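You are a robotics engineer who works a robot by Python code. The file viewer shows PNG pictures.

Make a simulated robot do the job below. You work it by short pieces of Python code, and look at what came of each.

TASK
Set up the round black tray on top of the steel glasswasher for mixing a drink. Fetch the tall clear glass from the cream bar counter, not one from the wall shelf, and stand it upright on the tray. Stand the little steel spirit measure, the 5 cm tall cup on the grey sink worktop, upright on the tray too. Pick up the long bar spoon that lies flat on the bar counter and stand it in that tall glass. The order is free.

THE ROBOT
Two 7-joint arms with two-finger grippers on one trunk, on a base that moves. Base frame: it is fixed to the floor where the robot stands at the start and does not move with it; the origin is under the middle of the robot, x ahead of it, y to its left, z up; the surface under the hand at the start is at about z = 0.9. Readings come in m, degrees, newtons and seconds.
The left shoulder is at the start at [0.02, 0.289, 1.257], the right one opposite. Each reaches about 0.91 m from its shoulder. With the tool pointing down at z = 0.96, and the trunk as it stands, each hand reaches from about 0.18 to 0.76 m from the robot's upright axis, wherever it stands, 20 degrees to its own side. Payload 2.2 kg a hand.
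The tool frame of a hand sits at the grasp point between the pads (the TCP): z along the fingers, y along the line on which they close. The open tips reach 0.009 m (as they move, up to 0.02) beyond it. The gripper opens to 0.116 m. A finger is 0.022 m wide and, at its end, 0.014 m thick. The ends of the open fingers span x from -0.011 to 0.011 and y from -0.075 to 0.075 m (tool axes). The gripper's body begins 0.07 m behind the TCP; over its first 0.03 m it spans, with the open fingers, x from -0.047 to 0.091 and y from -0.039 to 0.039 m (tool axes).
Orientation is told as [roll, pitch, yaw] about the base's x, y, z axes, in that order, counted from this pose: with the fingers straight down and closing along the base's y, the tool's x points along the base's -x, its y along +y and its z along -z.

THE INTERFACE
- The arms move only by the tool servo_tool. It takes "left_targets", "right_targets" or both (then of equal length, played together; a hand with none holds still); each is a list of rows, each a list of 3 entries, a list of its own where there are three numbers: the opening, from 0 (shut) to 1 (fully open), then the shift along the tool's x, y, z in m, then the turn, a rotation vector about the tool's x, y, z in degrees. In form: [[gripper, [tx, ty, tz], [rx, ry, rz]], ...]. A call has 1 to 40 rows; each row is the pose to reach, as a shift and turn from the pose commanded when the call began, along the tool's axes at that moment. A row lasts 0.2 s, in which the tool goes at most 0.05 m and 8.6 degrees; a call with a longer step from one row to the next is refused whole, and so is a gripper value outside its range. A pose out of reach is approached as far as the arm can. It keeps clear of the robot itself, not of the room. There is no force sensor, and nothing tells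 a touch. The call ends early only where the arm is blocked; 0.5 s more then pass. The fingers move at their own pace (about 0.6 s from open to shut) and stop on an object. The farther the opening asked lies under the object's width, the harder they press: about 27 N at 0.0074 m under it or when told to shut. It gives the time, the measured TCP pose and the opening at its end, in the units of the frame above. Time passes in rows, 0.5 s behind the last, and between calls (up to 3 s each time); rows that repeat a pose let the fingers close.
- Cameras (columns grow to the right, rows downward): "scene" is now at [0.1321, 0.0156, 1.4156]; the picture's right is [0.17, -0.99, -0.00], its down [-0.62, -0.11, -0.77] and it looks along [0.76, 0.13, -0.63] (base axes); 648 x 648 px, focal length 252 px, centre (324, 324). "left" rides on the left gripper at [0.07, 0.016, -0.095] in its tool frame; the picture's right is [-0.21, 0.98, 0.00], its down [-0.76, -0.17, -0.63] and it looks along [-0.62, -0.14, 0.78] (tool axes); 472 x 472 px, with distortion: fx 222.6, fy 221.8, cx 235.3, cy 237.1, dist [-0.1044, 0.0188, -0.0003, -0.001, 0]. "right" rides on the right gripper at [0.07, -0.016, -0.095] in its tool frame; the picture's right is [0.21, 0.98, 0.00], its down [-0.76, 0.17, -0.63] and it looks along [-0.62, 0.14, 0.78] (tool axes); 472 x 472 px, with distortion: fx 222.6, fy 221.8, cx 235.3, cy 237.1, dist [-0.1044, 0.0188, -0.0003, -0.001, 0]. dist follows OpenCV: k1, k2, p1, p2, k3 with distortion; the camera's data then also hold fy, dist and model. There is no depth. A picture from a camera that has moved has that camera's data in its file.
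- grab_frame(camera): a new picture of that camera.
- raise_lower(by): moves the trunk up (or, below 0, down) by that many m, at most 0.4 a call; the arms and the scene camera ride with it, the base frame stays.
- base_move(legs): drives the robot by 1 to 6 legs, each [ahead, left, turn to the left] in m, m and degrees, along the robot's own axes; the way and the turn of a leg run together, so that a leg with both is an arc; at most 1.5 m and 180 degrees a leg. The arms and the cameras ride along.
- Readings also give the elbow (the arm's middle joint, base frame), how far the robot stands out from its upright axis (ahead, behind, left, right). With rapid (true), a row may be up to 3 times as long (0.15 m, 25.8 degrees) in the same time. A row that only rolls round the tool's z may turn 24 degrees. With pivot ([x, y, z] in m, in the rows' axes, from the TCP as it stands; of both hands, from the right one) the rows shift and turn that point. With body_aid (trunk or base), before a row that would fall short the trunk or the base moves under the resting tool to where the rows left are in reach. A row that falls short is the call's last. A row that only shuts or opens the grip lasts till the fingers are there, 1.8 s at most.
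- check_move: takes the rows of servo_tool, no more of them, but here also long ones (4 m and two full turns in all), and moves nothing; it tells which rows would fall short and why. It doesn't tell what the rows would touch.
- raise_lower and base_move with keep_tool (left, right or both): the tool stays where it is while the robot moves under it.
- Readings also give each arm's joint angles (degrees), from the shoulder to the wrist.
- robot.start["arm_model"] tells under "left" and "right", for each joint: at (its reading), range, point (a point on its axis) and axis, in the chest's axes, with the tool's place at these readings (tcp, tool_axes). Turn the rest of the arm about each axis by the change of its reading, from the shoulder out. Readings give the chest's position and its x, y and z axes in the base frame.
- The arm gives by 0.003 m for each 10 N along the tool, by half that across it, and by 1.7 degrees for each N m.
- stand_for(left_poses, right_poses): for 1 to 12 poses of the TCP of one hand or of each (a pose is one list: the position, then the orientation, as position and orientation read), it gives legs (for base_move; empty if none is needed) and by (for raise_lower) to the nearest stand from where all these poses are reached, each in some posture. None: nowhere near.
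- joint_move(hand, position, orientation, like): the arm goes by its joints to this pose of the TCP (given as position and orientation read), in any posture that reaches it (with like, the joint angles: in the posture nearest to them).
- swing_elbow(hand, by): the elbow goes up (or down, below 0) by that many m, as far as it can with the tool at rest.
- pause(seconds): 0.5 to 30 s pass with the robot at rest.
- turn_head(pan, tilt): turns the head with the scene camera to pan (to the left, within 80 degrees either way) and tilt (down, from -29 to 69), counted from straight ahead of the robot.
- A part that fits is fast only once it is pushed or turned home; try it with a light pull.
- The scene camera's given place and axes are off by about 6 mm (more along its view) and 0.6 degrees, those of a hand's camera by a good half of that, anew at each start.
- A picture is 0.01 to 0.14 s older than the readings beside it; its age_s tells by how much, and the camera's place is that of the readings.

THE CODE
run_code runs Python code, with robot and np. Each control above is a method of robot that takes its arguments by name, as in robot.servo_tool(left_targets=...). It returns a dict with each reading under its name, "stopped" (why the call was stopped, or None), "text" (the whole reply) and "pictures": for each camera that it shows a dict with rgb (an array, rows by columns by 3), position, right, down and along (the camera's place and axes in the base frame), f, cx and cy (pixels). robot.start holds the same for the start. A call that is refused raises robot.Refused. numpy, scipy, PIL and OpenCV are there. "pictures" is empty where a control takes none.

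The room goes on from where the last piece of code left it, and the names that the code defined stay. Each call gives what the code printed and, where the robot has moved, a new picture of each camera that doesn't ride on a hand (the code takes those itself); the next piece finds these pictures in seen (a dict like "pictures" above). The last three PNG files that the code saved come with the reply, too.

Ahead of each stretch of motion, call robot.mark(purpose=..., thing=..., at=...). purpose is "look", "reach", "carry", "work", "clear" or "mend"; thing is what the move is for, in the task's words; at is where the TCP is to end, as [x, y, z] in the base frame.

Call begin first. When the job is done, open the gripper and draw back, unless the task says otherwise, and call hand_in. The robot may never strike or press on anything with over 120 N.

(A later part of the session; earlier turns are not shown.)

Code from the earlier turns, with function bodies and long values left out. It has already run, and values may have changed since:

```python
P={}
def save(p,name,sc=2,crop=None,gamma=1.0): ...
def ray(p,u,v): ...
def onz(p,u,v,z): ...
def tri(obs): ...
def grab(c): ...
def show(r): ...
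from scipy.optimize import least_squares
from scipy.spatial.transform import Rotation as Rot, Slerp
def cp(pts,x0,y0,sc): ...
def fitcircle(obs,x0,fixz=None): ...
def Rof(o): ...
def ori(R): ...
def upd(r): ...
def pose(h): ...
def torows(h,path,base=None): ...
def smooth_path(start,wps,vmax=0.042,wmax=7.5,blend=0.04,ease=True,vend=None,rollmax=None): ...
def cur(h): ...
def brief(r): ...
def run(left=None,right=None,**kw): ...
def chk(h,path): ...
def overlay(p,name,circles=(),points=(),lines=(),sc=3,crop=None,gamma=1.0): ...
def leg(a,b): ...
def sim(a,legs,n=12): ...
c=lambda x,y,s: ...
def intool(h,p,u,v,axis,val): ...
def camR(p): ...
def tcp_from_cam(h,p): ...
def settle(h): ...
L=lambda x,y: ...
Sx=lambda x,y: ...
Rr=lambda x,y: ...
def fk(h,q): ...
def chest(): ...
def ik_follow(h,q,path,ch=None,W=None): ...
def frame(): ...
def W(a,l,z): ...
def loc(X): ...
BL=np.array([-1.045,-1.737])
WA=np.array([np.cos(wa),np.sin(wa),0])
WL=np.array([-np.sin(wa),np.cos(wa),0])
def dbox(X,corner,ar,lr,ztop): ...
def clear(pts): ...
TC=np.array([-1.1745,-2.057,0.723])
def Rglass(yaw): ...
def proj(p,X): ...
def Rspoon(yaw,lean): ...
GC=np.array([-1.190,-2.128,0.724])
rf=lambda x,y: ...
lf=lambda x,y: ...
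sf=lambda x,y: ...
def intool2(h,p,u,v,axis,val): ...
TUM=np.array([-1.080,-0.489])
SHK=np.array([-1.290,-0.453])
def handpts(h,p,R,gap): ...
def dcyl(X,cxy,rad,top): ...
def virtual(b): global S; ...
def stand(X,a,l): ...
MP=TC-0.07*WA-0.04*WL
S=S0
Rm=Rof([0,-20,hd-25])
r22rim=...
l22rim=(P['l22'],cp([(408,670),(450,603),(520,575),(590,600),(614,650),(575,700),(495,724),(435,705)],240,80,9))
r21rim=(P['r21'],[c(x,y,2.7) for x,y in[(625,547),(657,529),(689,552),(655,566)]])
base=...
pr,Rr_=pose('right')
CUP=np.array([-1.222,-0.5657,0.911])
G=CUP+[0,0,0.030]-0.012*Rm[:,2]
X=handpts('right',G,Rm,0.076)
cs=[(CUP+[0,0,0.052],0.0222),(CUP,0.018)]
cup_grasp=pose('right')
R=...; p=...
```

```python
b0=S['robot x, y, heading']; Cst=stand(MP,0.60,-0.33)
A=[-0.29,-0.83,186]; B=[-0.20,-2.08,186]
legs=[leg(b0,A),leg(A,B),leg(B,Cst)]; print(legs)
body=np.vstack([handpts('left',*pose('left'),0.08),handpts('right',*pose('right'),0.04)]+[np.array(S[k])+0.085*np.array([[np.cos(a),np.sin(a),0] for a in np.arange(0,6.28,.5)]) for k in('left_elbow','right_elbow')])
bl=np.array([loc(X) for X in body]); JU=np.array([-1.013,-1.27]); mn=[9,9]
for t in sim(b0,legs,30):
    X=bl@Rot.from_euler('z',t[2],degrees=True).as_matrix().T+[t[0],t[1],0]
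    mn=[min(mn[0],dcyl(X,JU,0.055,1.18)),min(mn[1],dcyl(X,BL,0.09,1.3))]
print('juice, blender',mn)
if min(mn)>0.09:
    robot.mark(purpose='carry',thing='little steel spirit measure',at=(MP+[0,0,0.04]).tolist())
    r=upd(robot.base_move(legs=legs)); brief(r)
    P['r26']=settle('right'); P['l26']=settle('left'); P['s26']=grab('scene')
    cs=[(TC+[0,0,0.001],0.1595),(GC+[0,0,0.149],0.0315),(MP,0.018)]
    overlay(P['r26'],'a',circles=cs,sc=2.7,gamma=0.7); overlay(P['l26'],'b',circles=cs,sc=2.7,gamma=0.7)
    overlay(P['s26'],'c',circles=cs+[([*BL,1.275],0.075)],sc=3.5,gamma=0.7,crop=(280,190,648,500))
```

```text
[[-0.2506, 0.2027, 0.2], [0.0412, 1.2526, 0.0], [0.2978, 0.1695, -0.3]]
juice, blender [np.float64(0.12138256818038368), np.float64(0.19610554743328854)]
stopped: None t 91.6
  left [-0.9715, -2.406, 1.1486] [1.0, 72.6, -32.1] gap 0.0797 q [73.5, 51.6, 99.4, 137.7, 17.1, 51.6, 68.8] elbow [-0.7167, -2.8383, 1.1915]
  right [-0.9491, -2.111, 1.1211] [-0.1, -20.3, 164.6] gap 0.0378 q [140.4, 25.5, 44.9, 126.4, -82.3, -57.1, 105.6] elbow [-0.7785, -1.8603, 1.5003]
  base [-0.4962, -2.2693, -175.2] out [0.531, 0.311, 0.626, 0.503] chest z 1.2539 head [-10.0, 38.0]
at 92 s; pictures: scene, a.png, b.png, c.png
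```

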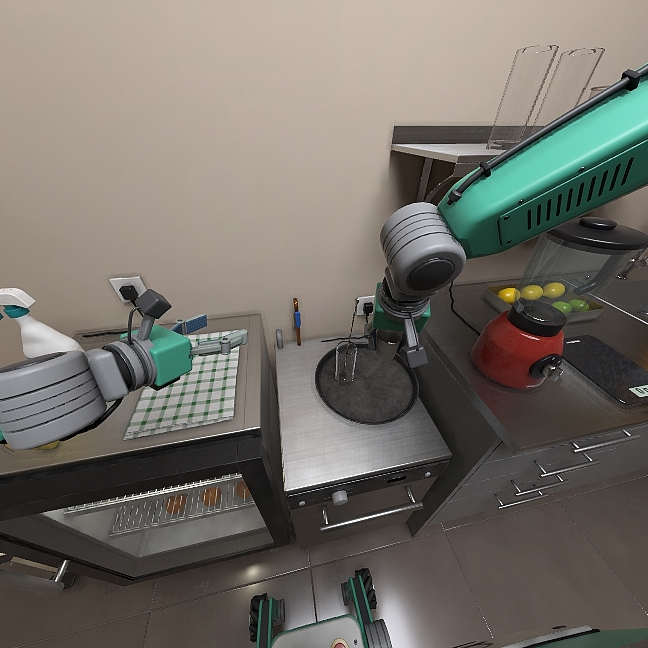

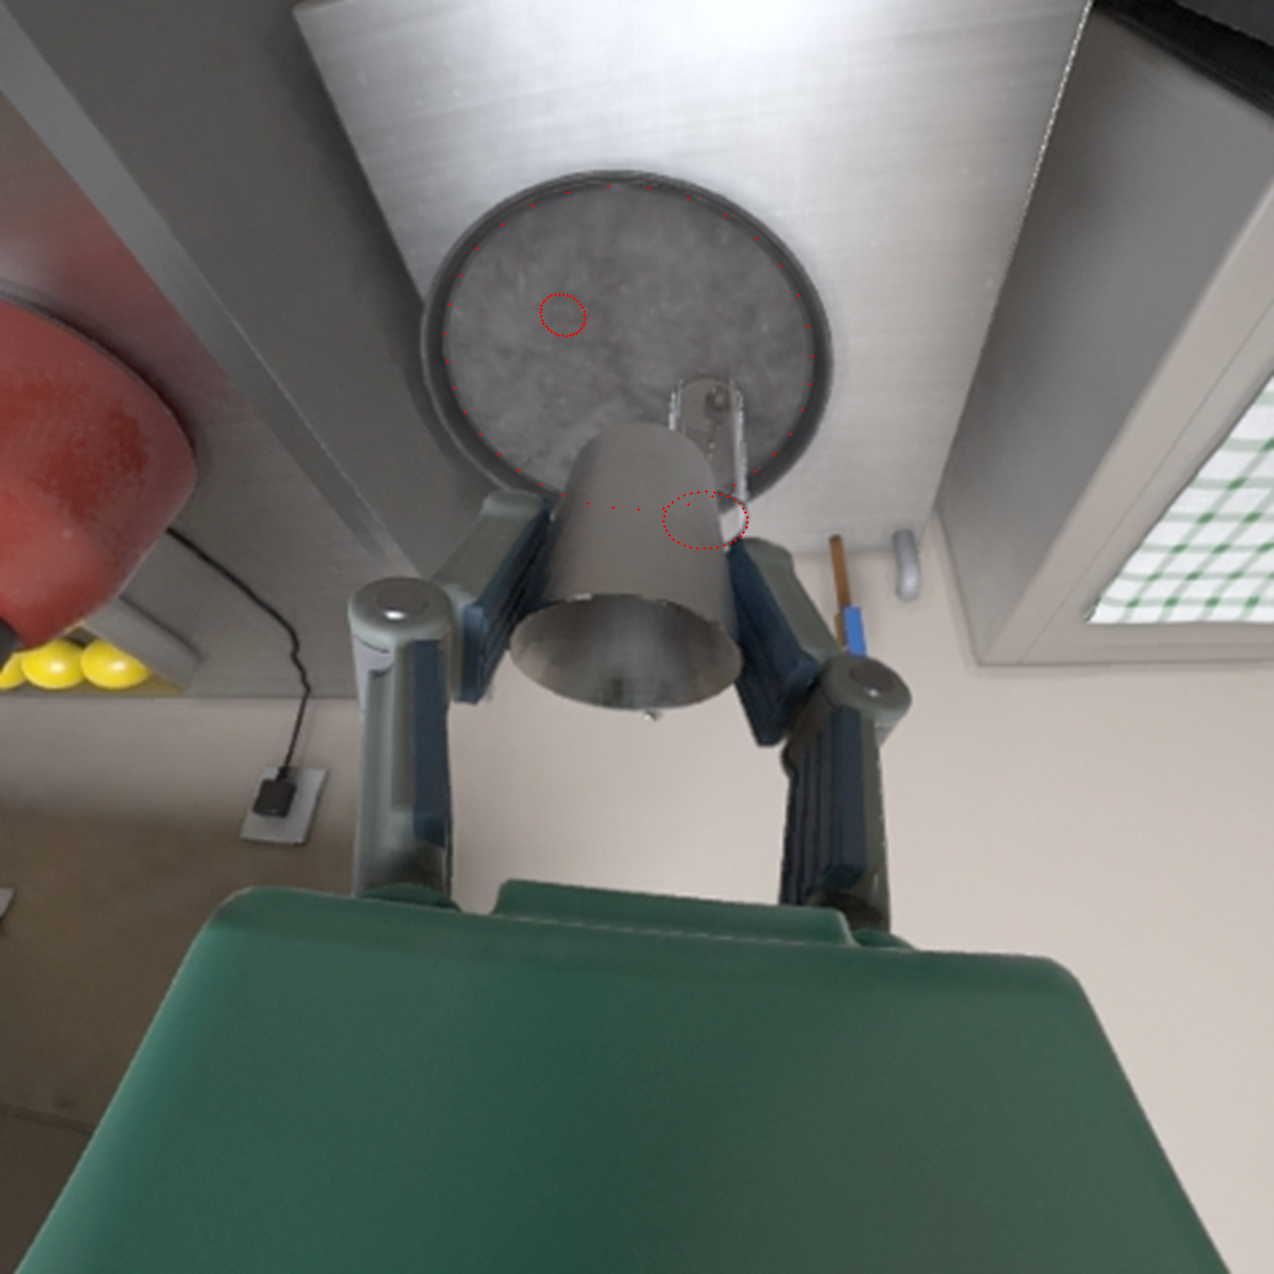

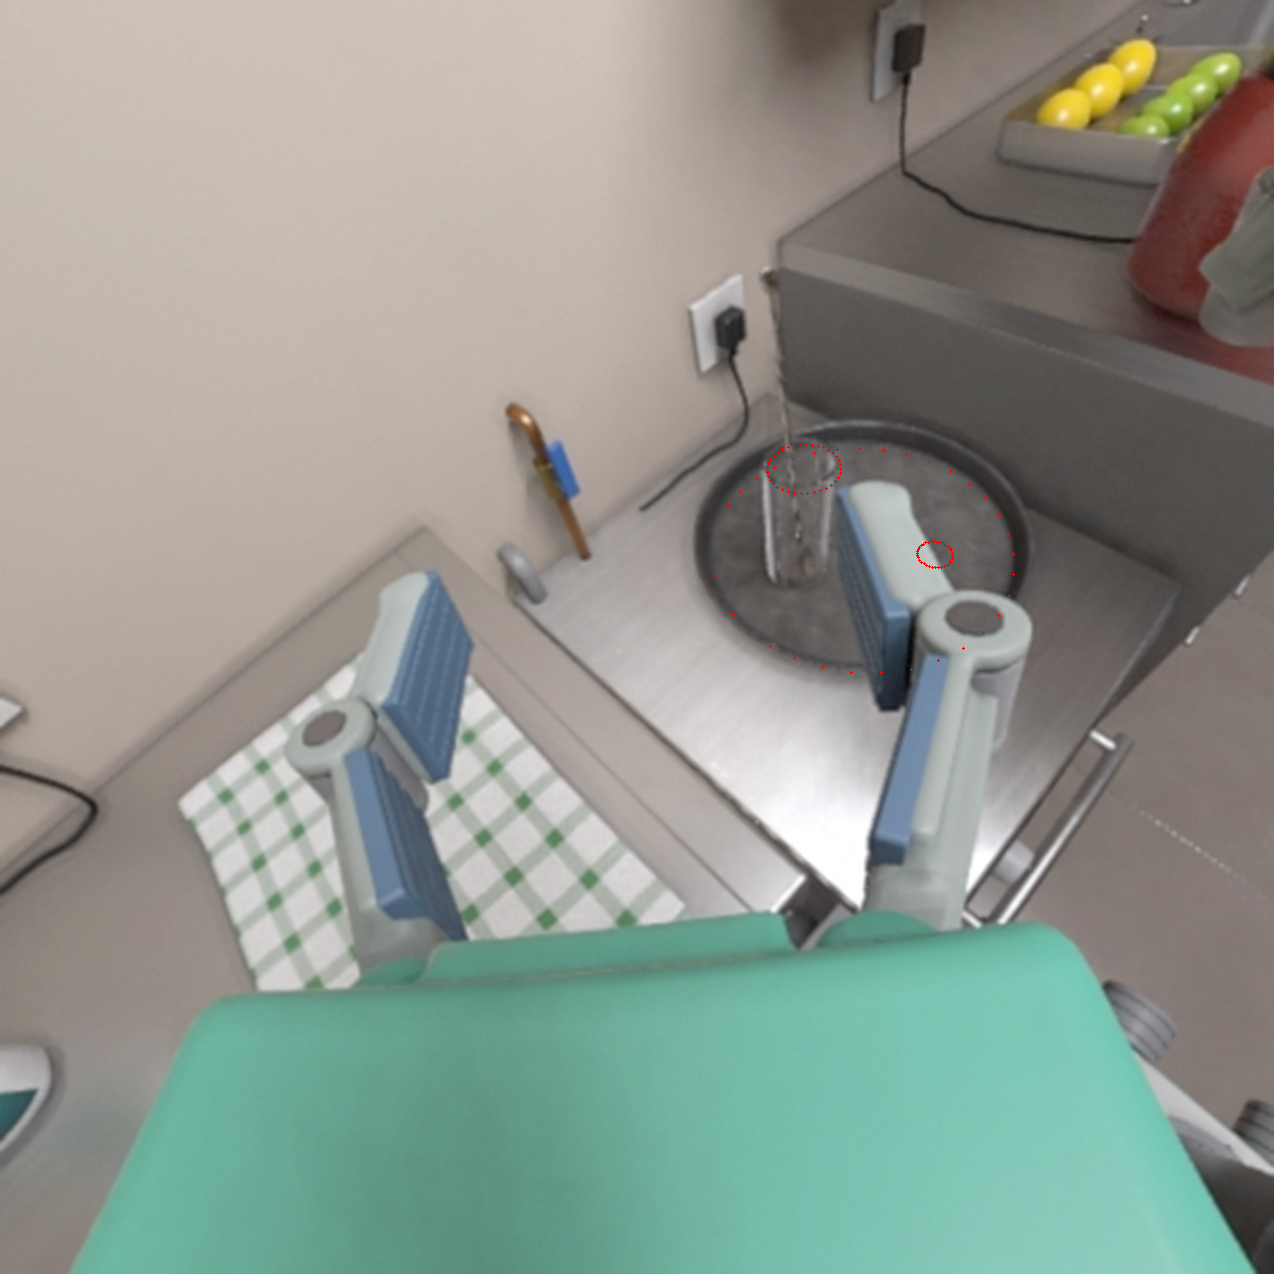

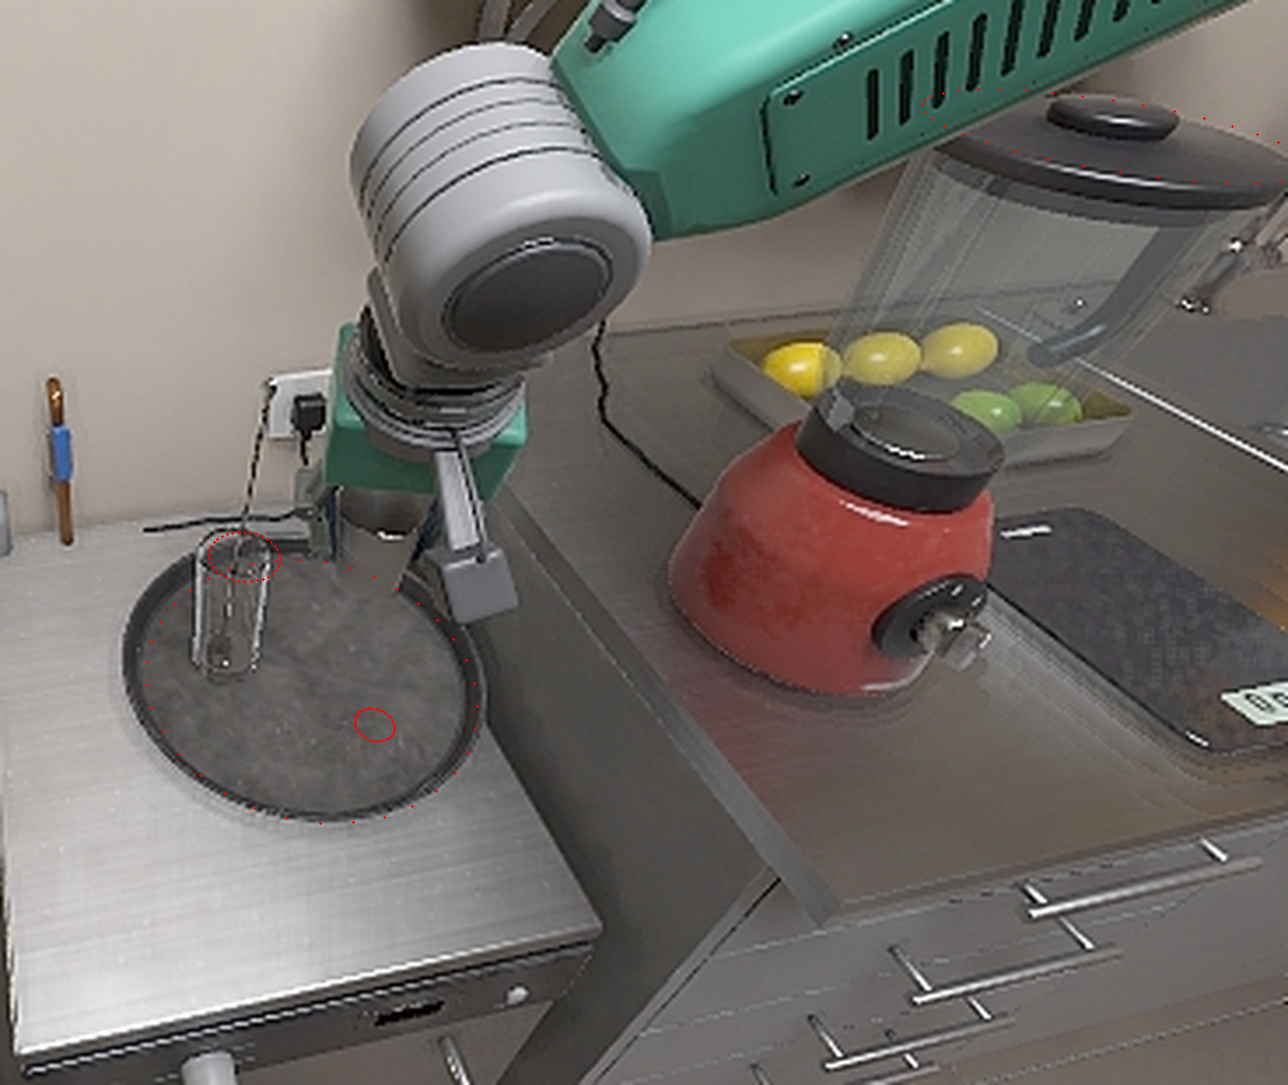

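```python
r23rim=(P['r23'],[c(x,y,2.7) for x,y in[(523,645),(560,606),(640,595),(720,614),(756,660),(715,700),(640,711),(560,692)]])
fr=fitcircle([r22rim,r23rim],[-1.222,-0.565,0.96,0.022]); print('rim',fr)
b23=(P['r23'],[c(x,y,2.7) for x,y in[(585,450),(610,429),(648,421),(690,432),(718,455)]])
rays=[ray(p_,*q) for p_,pts in(base[0],b23) for q in pts]
s=least_squares(lambda x:[np.linalg.norm((o+d*(x[0]-o[2])/d[2])[:2]-fr[0][:2])-x[1] for o,d in rays],[0.91,0.017]); print('base',s.x,np.std(s.fun))
hd=S['robot x, y, heading'][2]
Rq=Rot.from_euler('z',hd-22-ori(cup_grasp[1])[2],degrees=True).as_matrix()@cup_grasp[1]
cupbase_tool=cup_grasp[1].T@(np.array([*fr[0][:2],s.x[0]])-cup_grasp[0]); print(cupbase_tool)
T=MP-Rq@cupbase_tool; print(T)
path=smooth_path(cur('right'),[(0.25,T+[0,0,0.17]-0.02*WA+0.015*WL,Rq),(0.25,T+[0,0,0.02],Rq)],blend=0.07,vend=3)
o=ik_follow('right',S['right_joint angles'],path+[(0.25,T,Rq)])
for (g_,p_,R_),(q,pts) in zip(path+[(0.25,T,Rq)],o):
    X=handpts('right',p_,R_,0.04); print(loc(p_).round(3),q.round(0),clear(pts),'glass',dcyl(X,GC[:2],0.033,0.875).round(3),'panel',min(dbox(x,(-0.835,-1.85),(0,0.65),(-2.2,0),0.915) for x in X).round(3))
```

```text
rim (array([-1.2253, -0.5651,  0.9591,  0.0231]), np.float64(0.0005158146345401359))
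base [0.9072 0.0174] 0.000503467713311106
[0.0104 0.0012 0.0435]
[-1.1038 -2.0109  0.7684]
[ 0.444 -0.201  1.111] [139.  25.  44. 125. -84. -56. 105.] (np.float64(0.267), np.float64(0.429), np.float64(0.45)) glass 0.282 panel 0.272
[ 0.464 -0.216  1.083] [135.  26.  41. 123. -88. -54. 105.] (np.float64(0.243), np.float64(0.398), np.float64(0.436)) glass 0.247 panel 0.242
[ 0.485 -0.232  1.052] [131.  26.  38. 119. -92. -52. 104.] (np.float64(0.217), np.float64(0.364), np.float64(0.423)) glass 0.21 panel 0.211
[ 0.506 -0.249  1.022] [127.  26.  36. 115. -95. -49. 103.] (np.float64(0.193), np.float64(0.33), np.float64(0.412)) glass 0.174 panel 0.18
[ 0.527 -0.265  0.992] [123.  27.  34. 111. -97. -47. 101.] (np.float64(0.172), np.float64(0.296), np.float64(0.405)) glass 0.14 panel 0.151
[ 0.545 -0.279  0.959] [118.  26.  33. 106. -99. -44. 100.] (np.float64(0.155), np.float64(0.263), np.float64(0.397)) glass 0.11 panel 0.123
[ 0.559 -0.29   0.925] [ 113.   26.   32.  101. -101.  -42.  100.] (np.float64(0.142), np.float64(0.231), np.float64(0.388)) glass 0.086 panel 0.1
[ 0.569 -0.298  0.888] [ 108.   25.   31.   96. -103.  -39.  100.] (np.float64(0.134), np.float64(0.202), np.float64(0.379)) glass 0.068 panel 0.089
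[ 0.576 -0.303  0.848] [ 103.   23.   31.   91. -105.  -37.  101.] (np.float64(0.132), np.float64(0.178), np.float64(0.369)) glass 0.06 panel 0.084
[ 0.58  -0.306  0.815] [  98.   22.   31.   86. -107.  -35.  101.] (np.float64(0.133), np.float64(0.163), np.float64(0.364)) glass 0.058 panel 0.081
[ 0.583 -0.308  0.795] [  95.   21.   31.   83. -107.  -34.  101.] (np.float64(0.135), np.float64(0.157), np.float64(0.362)) glass 0.057 panel 0.079
[ 0.584 -0.308  0.788] [  94.   21.   31.   82. -107.  -33.  101.] (np.float64(0.136), np.float64(0.155), np.float64(0.362)) glass 0.057 panel 0.078
[ 0.584 -0.308  0.768] [  92.   20.   31.   79. -108.  -32.  101.] (np.float64(0.139), np.float64(0.155), np.float64(0.359)) glass 0.057 panel 0.078
at 92 s; pictures: none, as the robot has not moved
```

```python
Tf=np.array([T[0],T[1],0.765])
path=smooth_path(cur('right'),[(0.25,T+[0,0,0.17]-0.02*WA+0.015*WL,Rq),(0.25,Tf+[0,0,0.012],Rq)],blend=0.07,vmax=0.04,vend=3.5)+[(0.25,Tf+[0,0,dz],Rq) for dz in(0.007,0.003,0.0)]
ck=robot.check_move(right_targets=torows('right',path)); print(ck['text'])
if 'every row is in reach' in ck['text']:
    robot.mark(purpose='carry',thing='little steel spirit measure',at=Tf.tolist())
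    run(right=path)
    P['r27']=settle('right'); P['l27']=grab('left'); print(S['right_position'],S['right_orientation'],Tf,ori(Rq))
    overlay(P['r27'],'a',circles=[(TC+[0,0,0.001],0.1595),(GC,0.029)],sc=2.7,gamma=0.6)
    save(np.hstack([P['r24']['rgb'][120:320,140:340],P['r26']['rgb'][120:320,140:340],P['r27']['rgb'][120:320,140:340]]),'b',sc=2.6,gamma=0.6)
```

```text
every row is in reach
stopped: None t 95.1
  left [-0.9716, -2.4052, 1.15] [0.9, 72.6, -32.2] gap 0.0797 q [73.7, 51.6, 99.5, 137.9, 17.4, 51.8, 68.8] elbow [-0.7174, -2.8424, 1.1877]
  right [-1.1064, -2.0091, 0.7665] [0.0, -20.2, 163.0] gap 0.0378 q [92.1, 20.6, 30.7, 80.7, -110.0, -32.1, 103.0] elbow [-0.8967, -1.8919, 1.2381]
  base [-0.4963, -2.269, -175.2] out [0.614, 0.311, 0.626, 0.481] chest z 1.2526 head [-10.0, 38.0]
[-1.1059, -2.0105, 0.7654] [-0.07, -20.21, 162.93] [-1.1038 -2.0109  0.765 ] [ -0.36 -19.91 162.8 ]
at 95 s; pictures: scene, a.png, b.png
```

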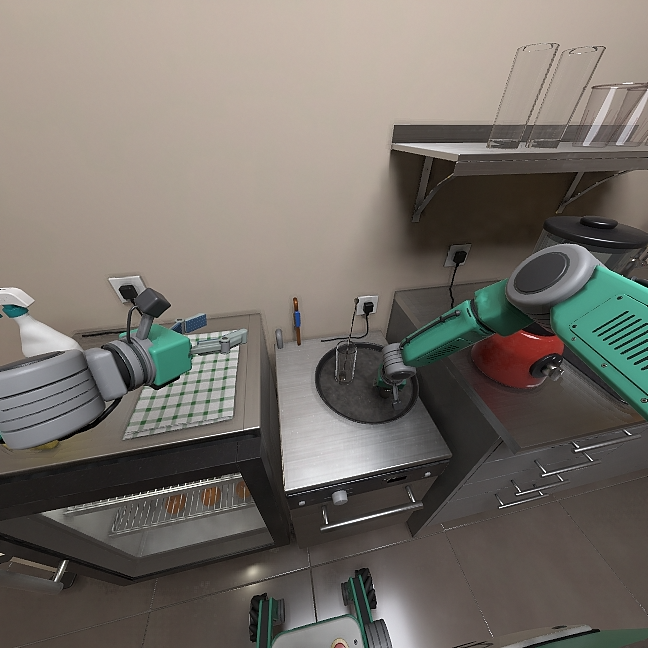

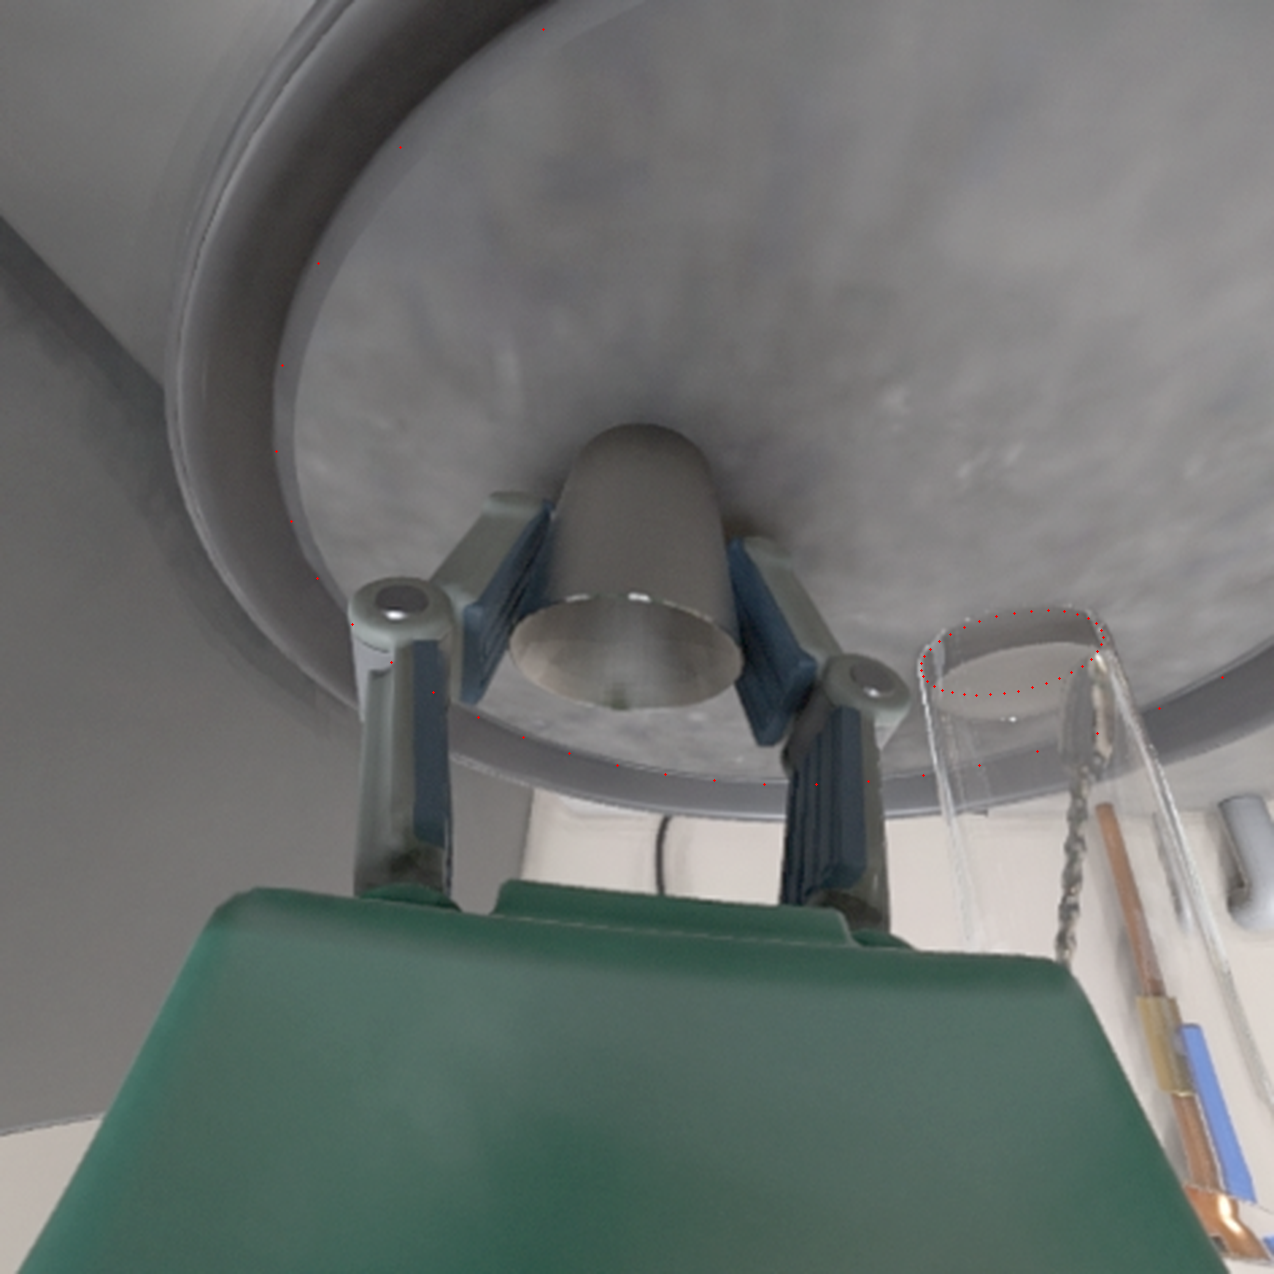

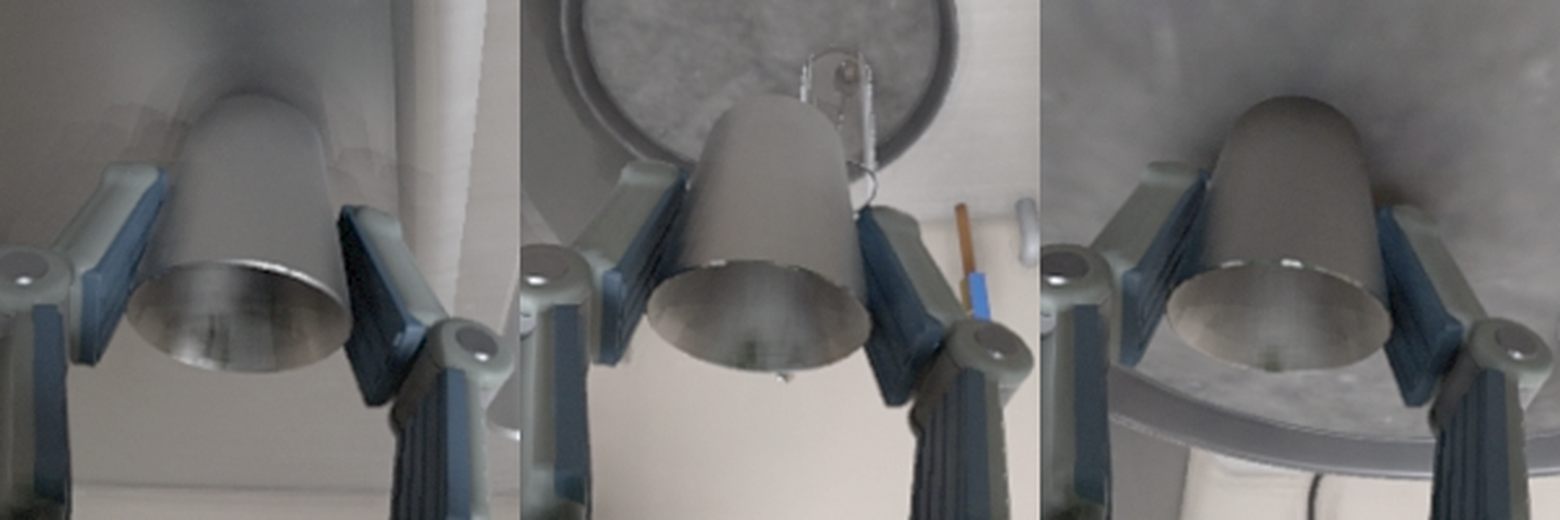

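```python
p,R=pose('right'); E=W(0.45,-0.21,1.08)
robot.mark(purpose='clear',thing='little steel spirit measure',at=E.tolist())
run(right=[(0.62,p,R)])
P['r28']=settle('right'); p,R=pose('right')
path=smooth_path(cur('right'),[(0.62,p-0.12*R[:,2],R),(0.8,E,R)],blend=0.04)
o=ik_follow('right',S['right_joint angles'],path); print(np.min([clear(p_) for q,p_ in o],0))
run(right=path)
P['r29']=settle('right'); P['l29']=grab('left'); P['s29']=grab('scene')
save(P['r28'],'a',sc=2,gamma=0.6)
cs=[(TC+[0,0,0.001],0.1595),(GC+[0,0,0.149],0.0315),(MP+[0,0,0.052],0.0225)]
im=P['r29']['rgb'][::-1,::-1].copy(); save(im,'b',sc=5,gamma=0.65,crop=(130,170,340,440))
save(P['s29'],'c',sc=7,gamma=0.65,crop=(295,285,455,445))
```

```text
stopped: None t 96.5
  left [-0.9719, -2.4048, 1.1498] [1.0, 72.6, -32.2] gap 0.0797 q [73.7, 51.6, 99.5, 137.9, 17.4, 51.8, 68.8] elbow [-0.7174, -2.8424, 1.1877]
  right [-1.1053, -2.0112, 0.7637] [-0.3, -19.7, 163.1] gap 0.0707 q [91.8, 20.4, 30.7, 80.1, -108.7, -32.0, 101.8] elbow [-0.896, -1.8935, 1.2378]
  base [-0.4962, -2.269, -175.2] out [0.619, 0.311, 0.626, 0.48] chest z 1.2525 head [-10.0, 38.0]
[0.129 0.156 0.359]
stopped: None t 99.3
  left [-0.972, -2.4052, 1.1495] [1.2, 72.5, -32.2] gap 0.0797 q [73.4, 51.6, 99.3, 137.7, 17.0, 51.6, 68.8] elbow [-0.7131, -2.8379, 1.1911]
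  right [-0.9593, -2.099, 1.0795] [-0.2, -19.9, 162.7] gap 0.0918 q [135.5, 25.1, 41.8, 125.8, -88.8, -55.0, 110.3] elbow [-0.8037, -1.8643, 1.4806]
  base [-0.4962, -2.269, -175.2] out [0.532, 0.311, 0.626, 0.502] chest z 1.2554 head [-10.0, 38.0]
at 99 s; pictures: scene, a.png, b.png, c.png
```

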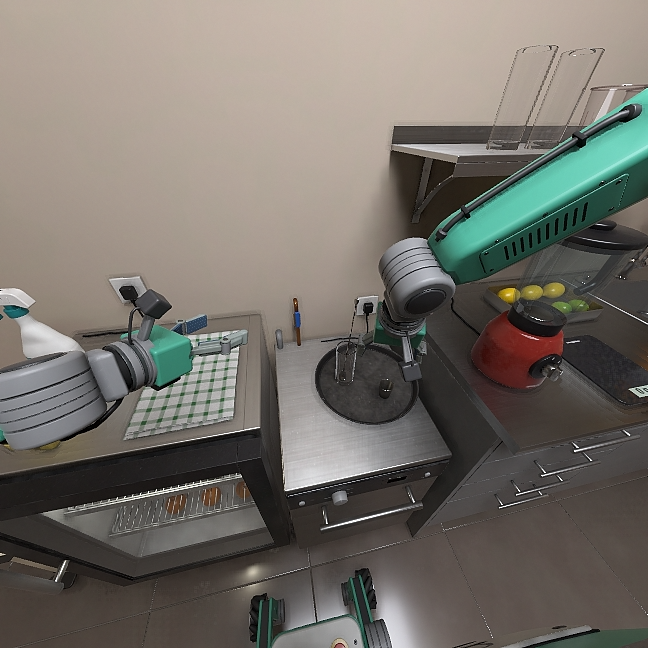

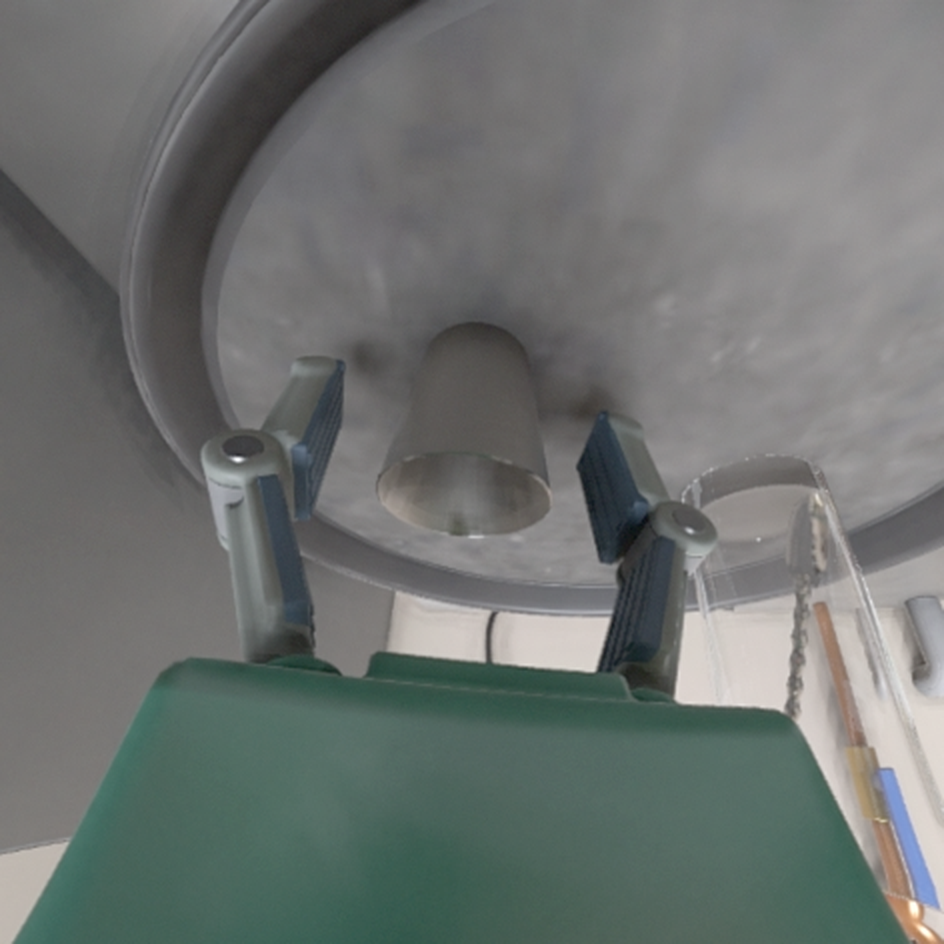

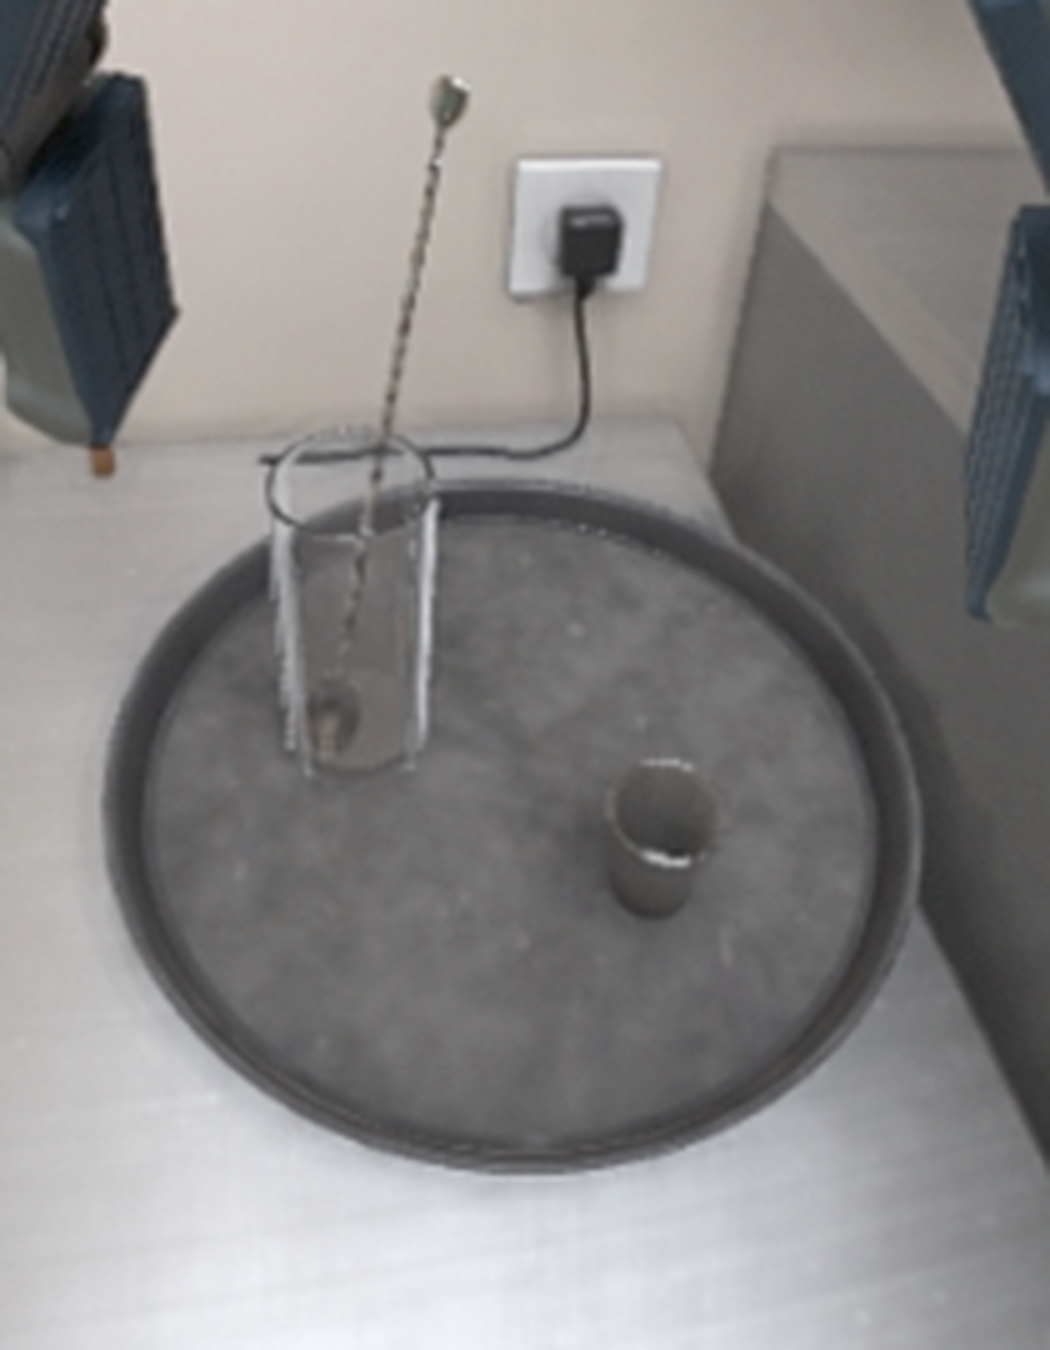

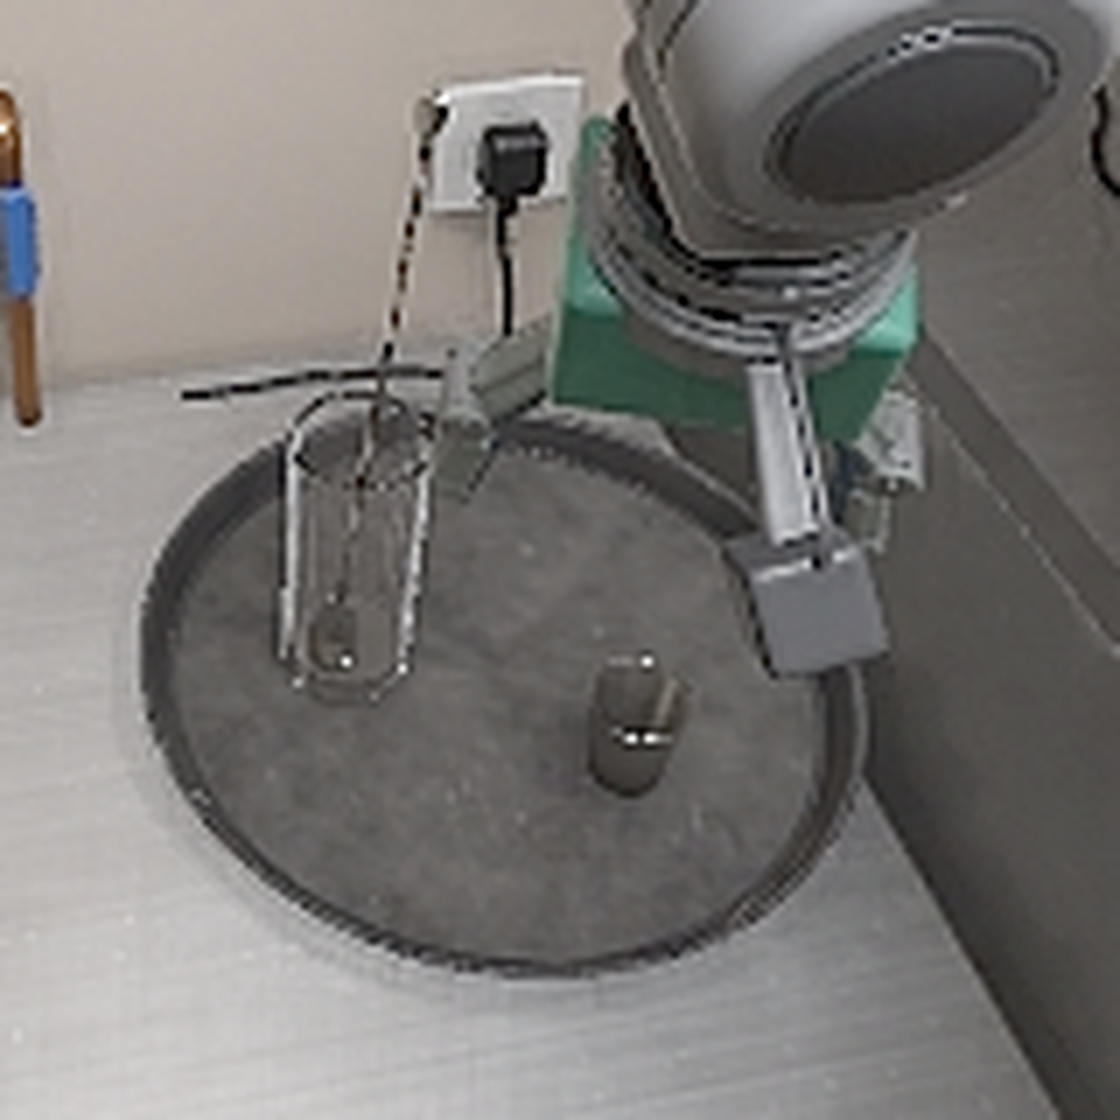

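Request:
hand_in()

```text
Handed in.
```

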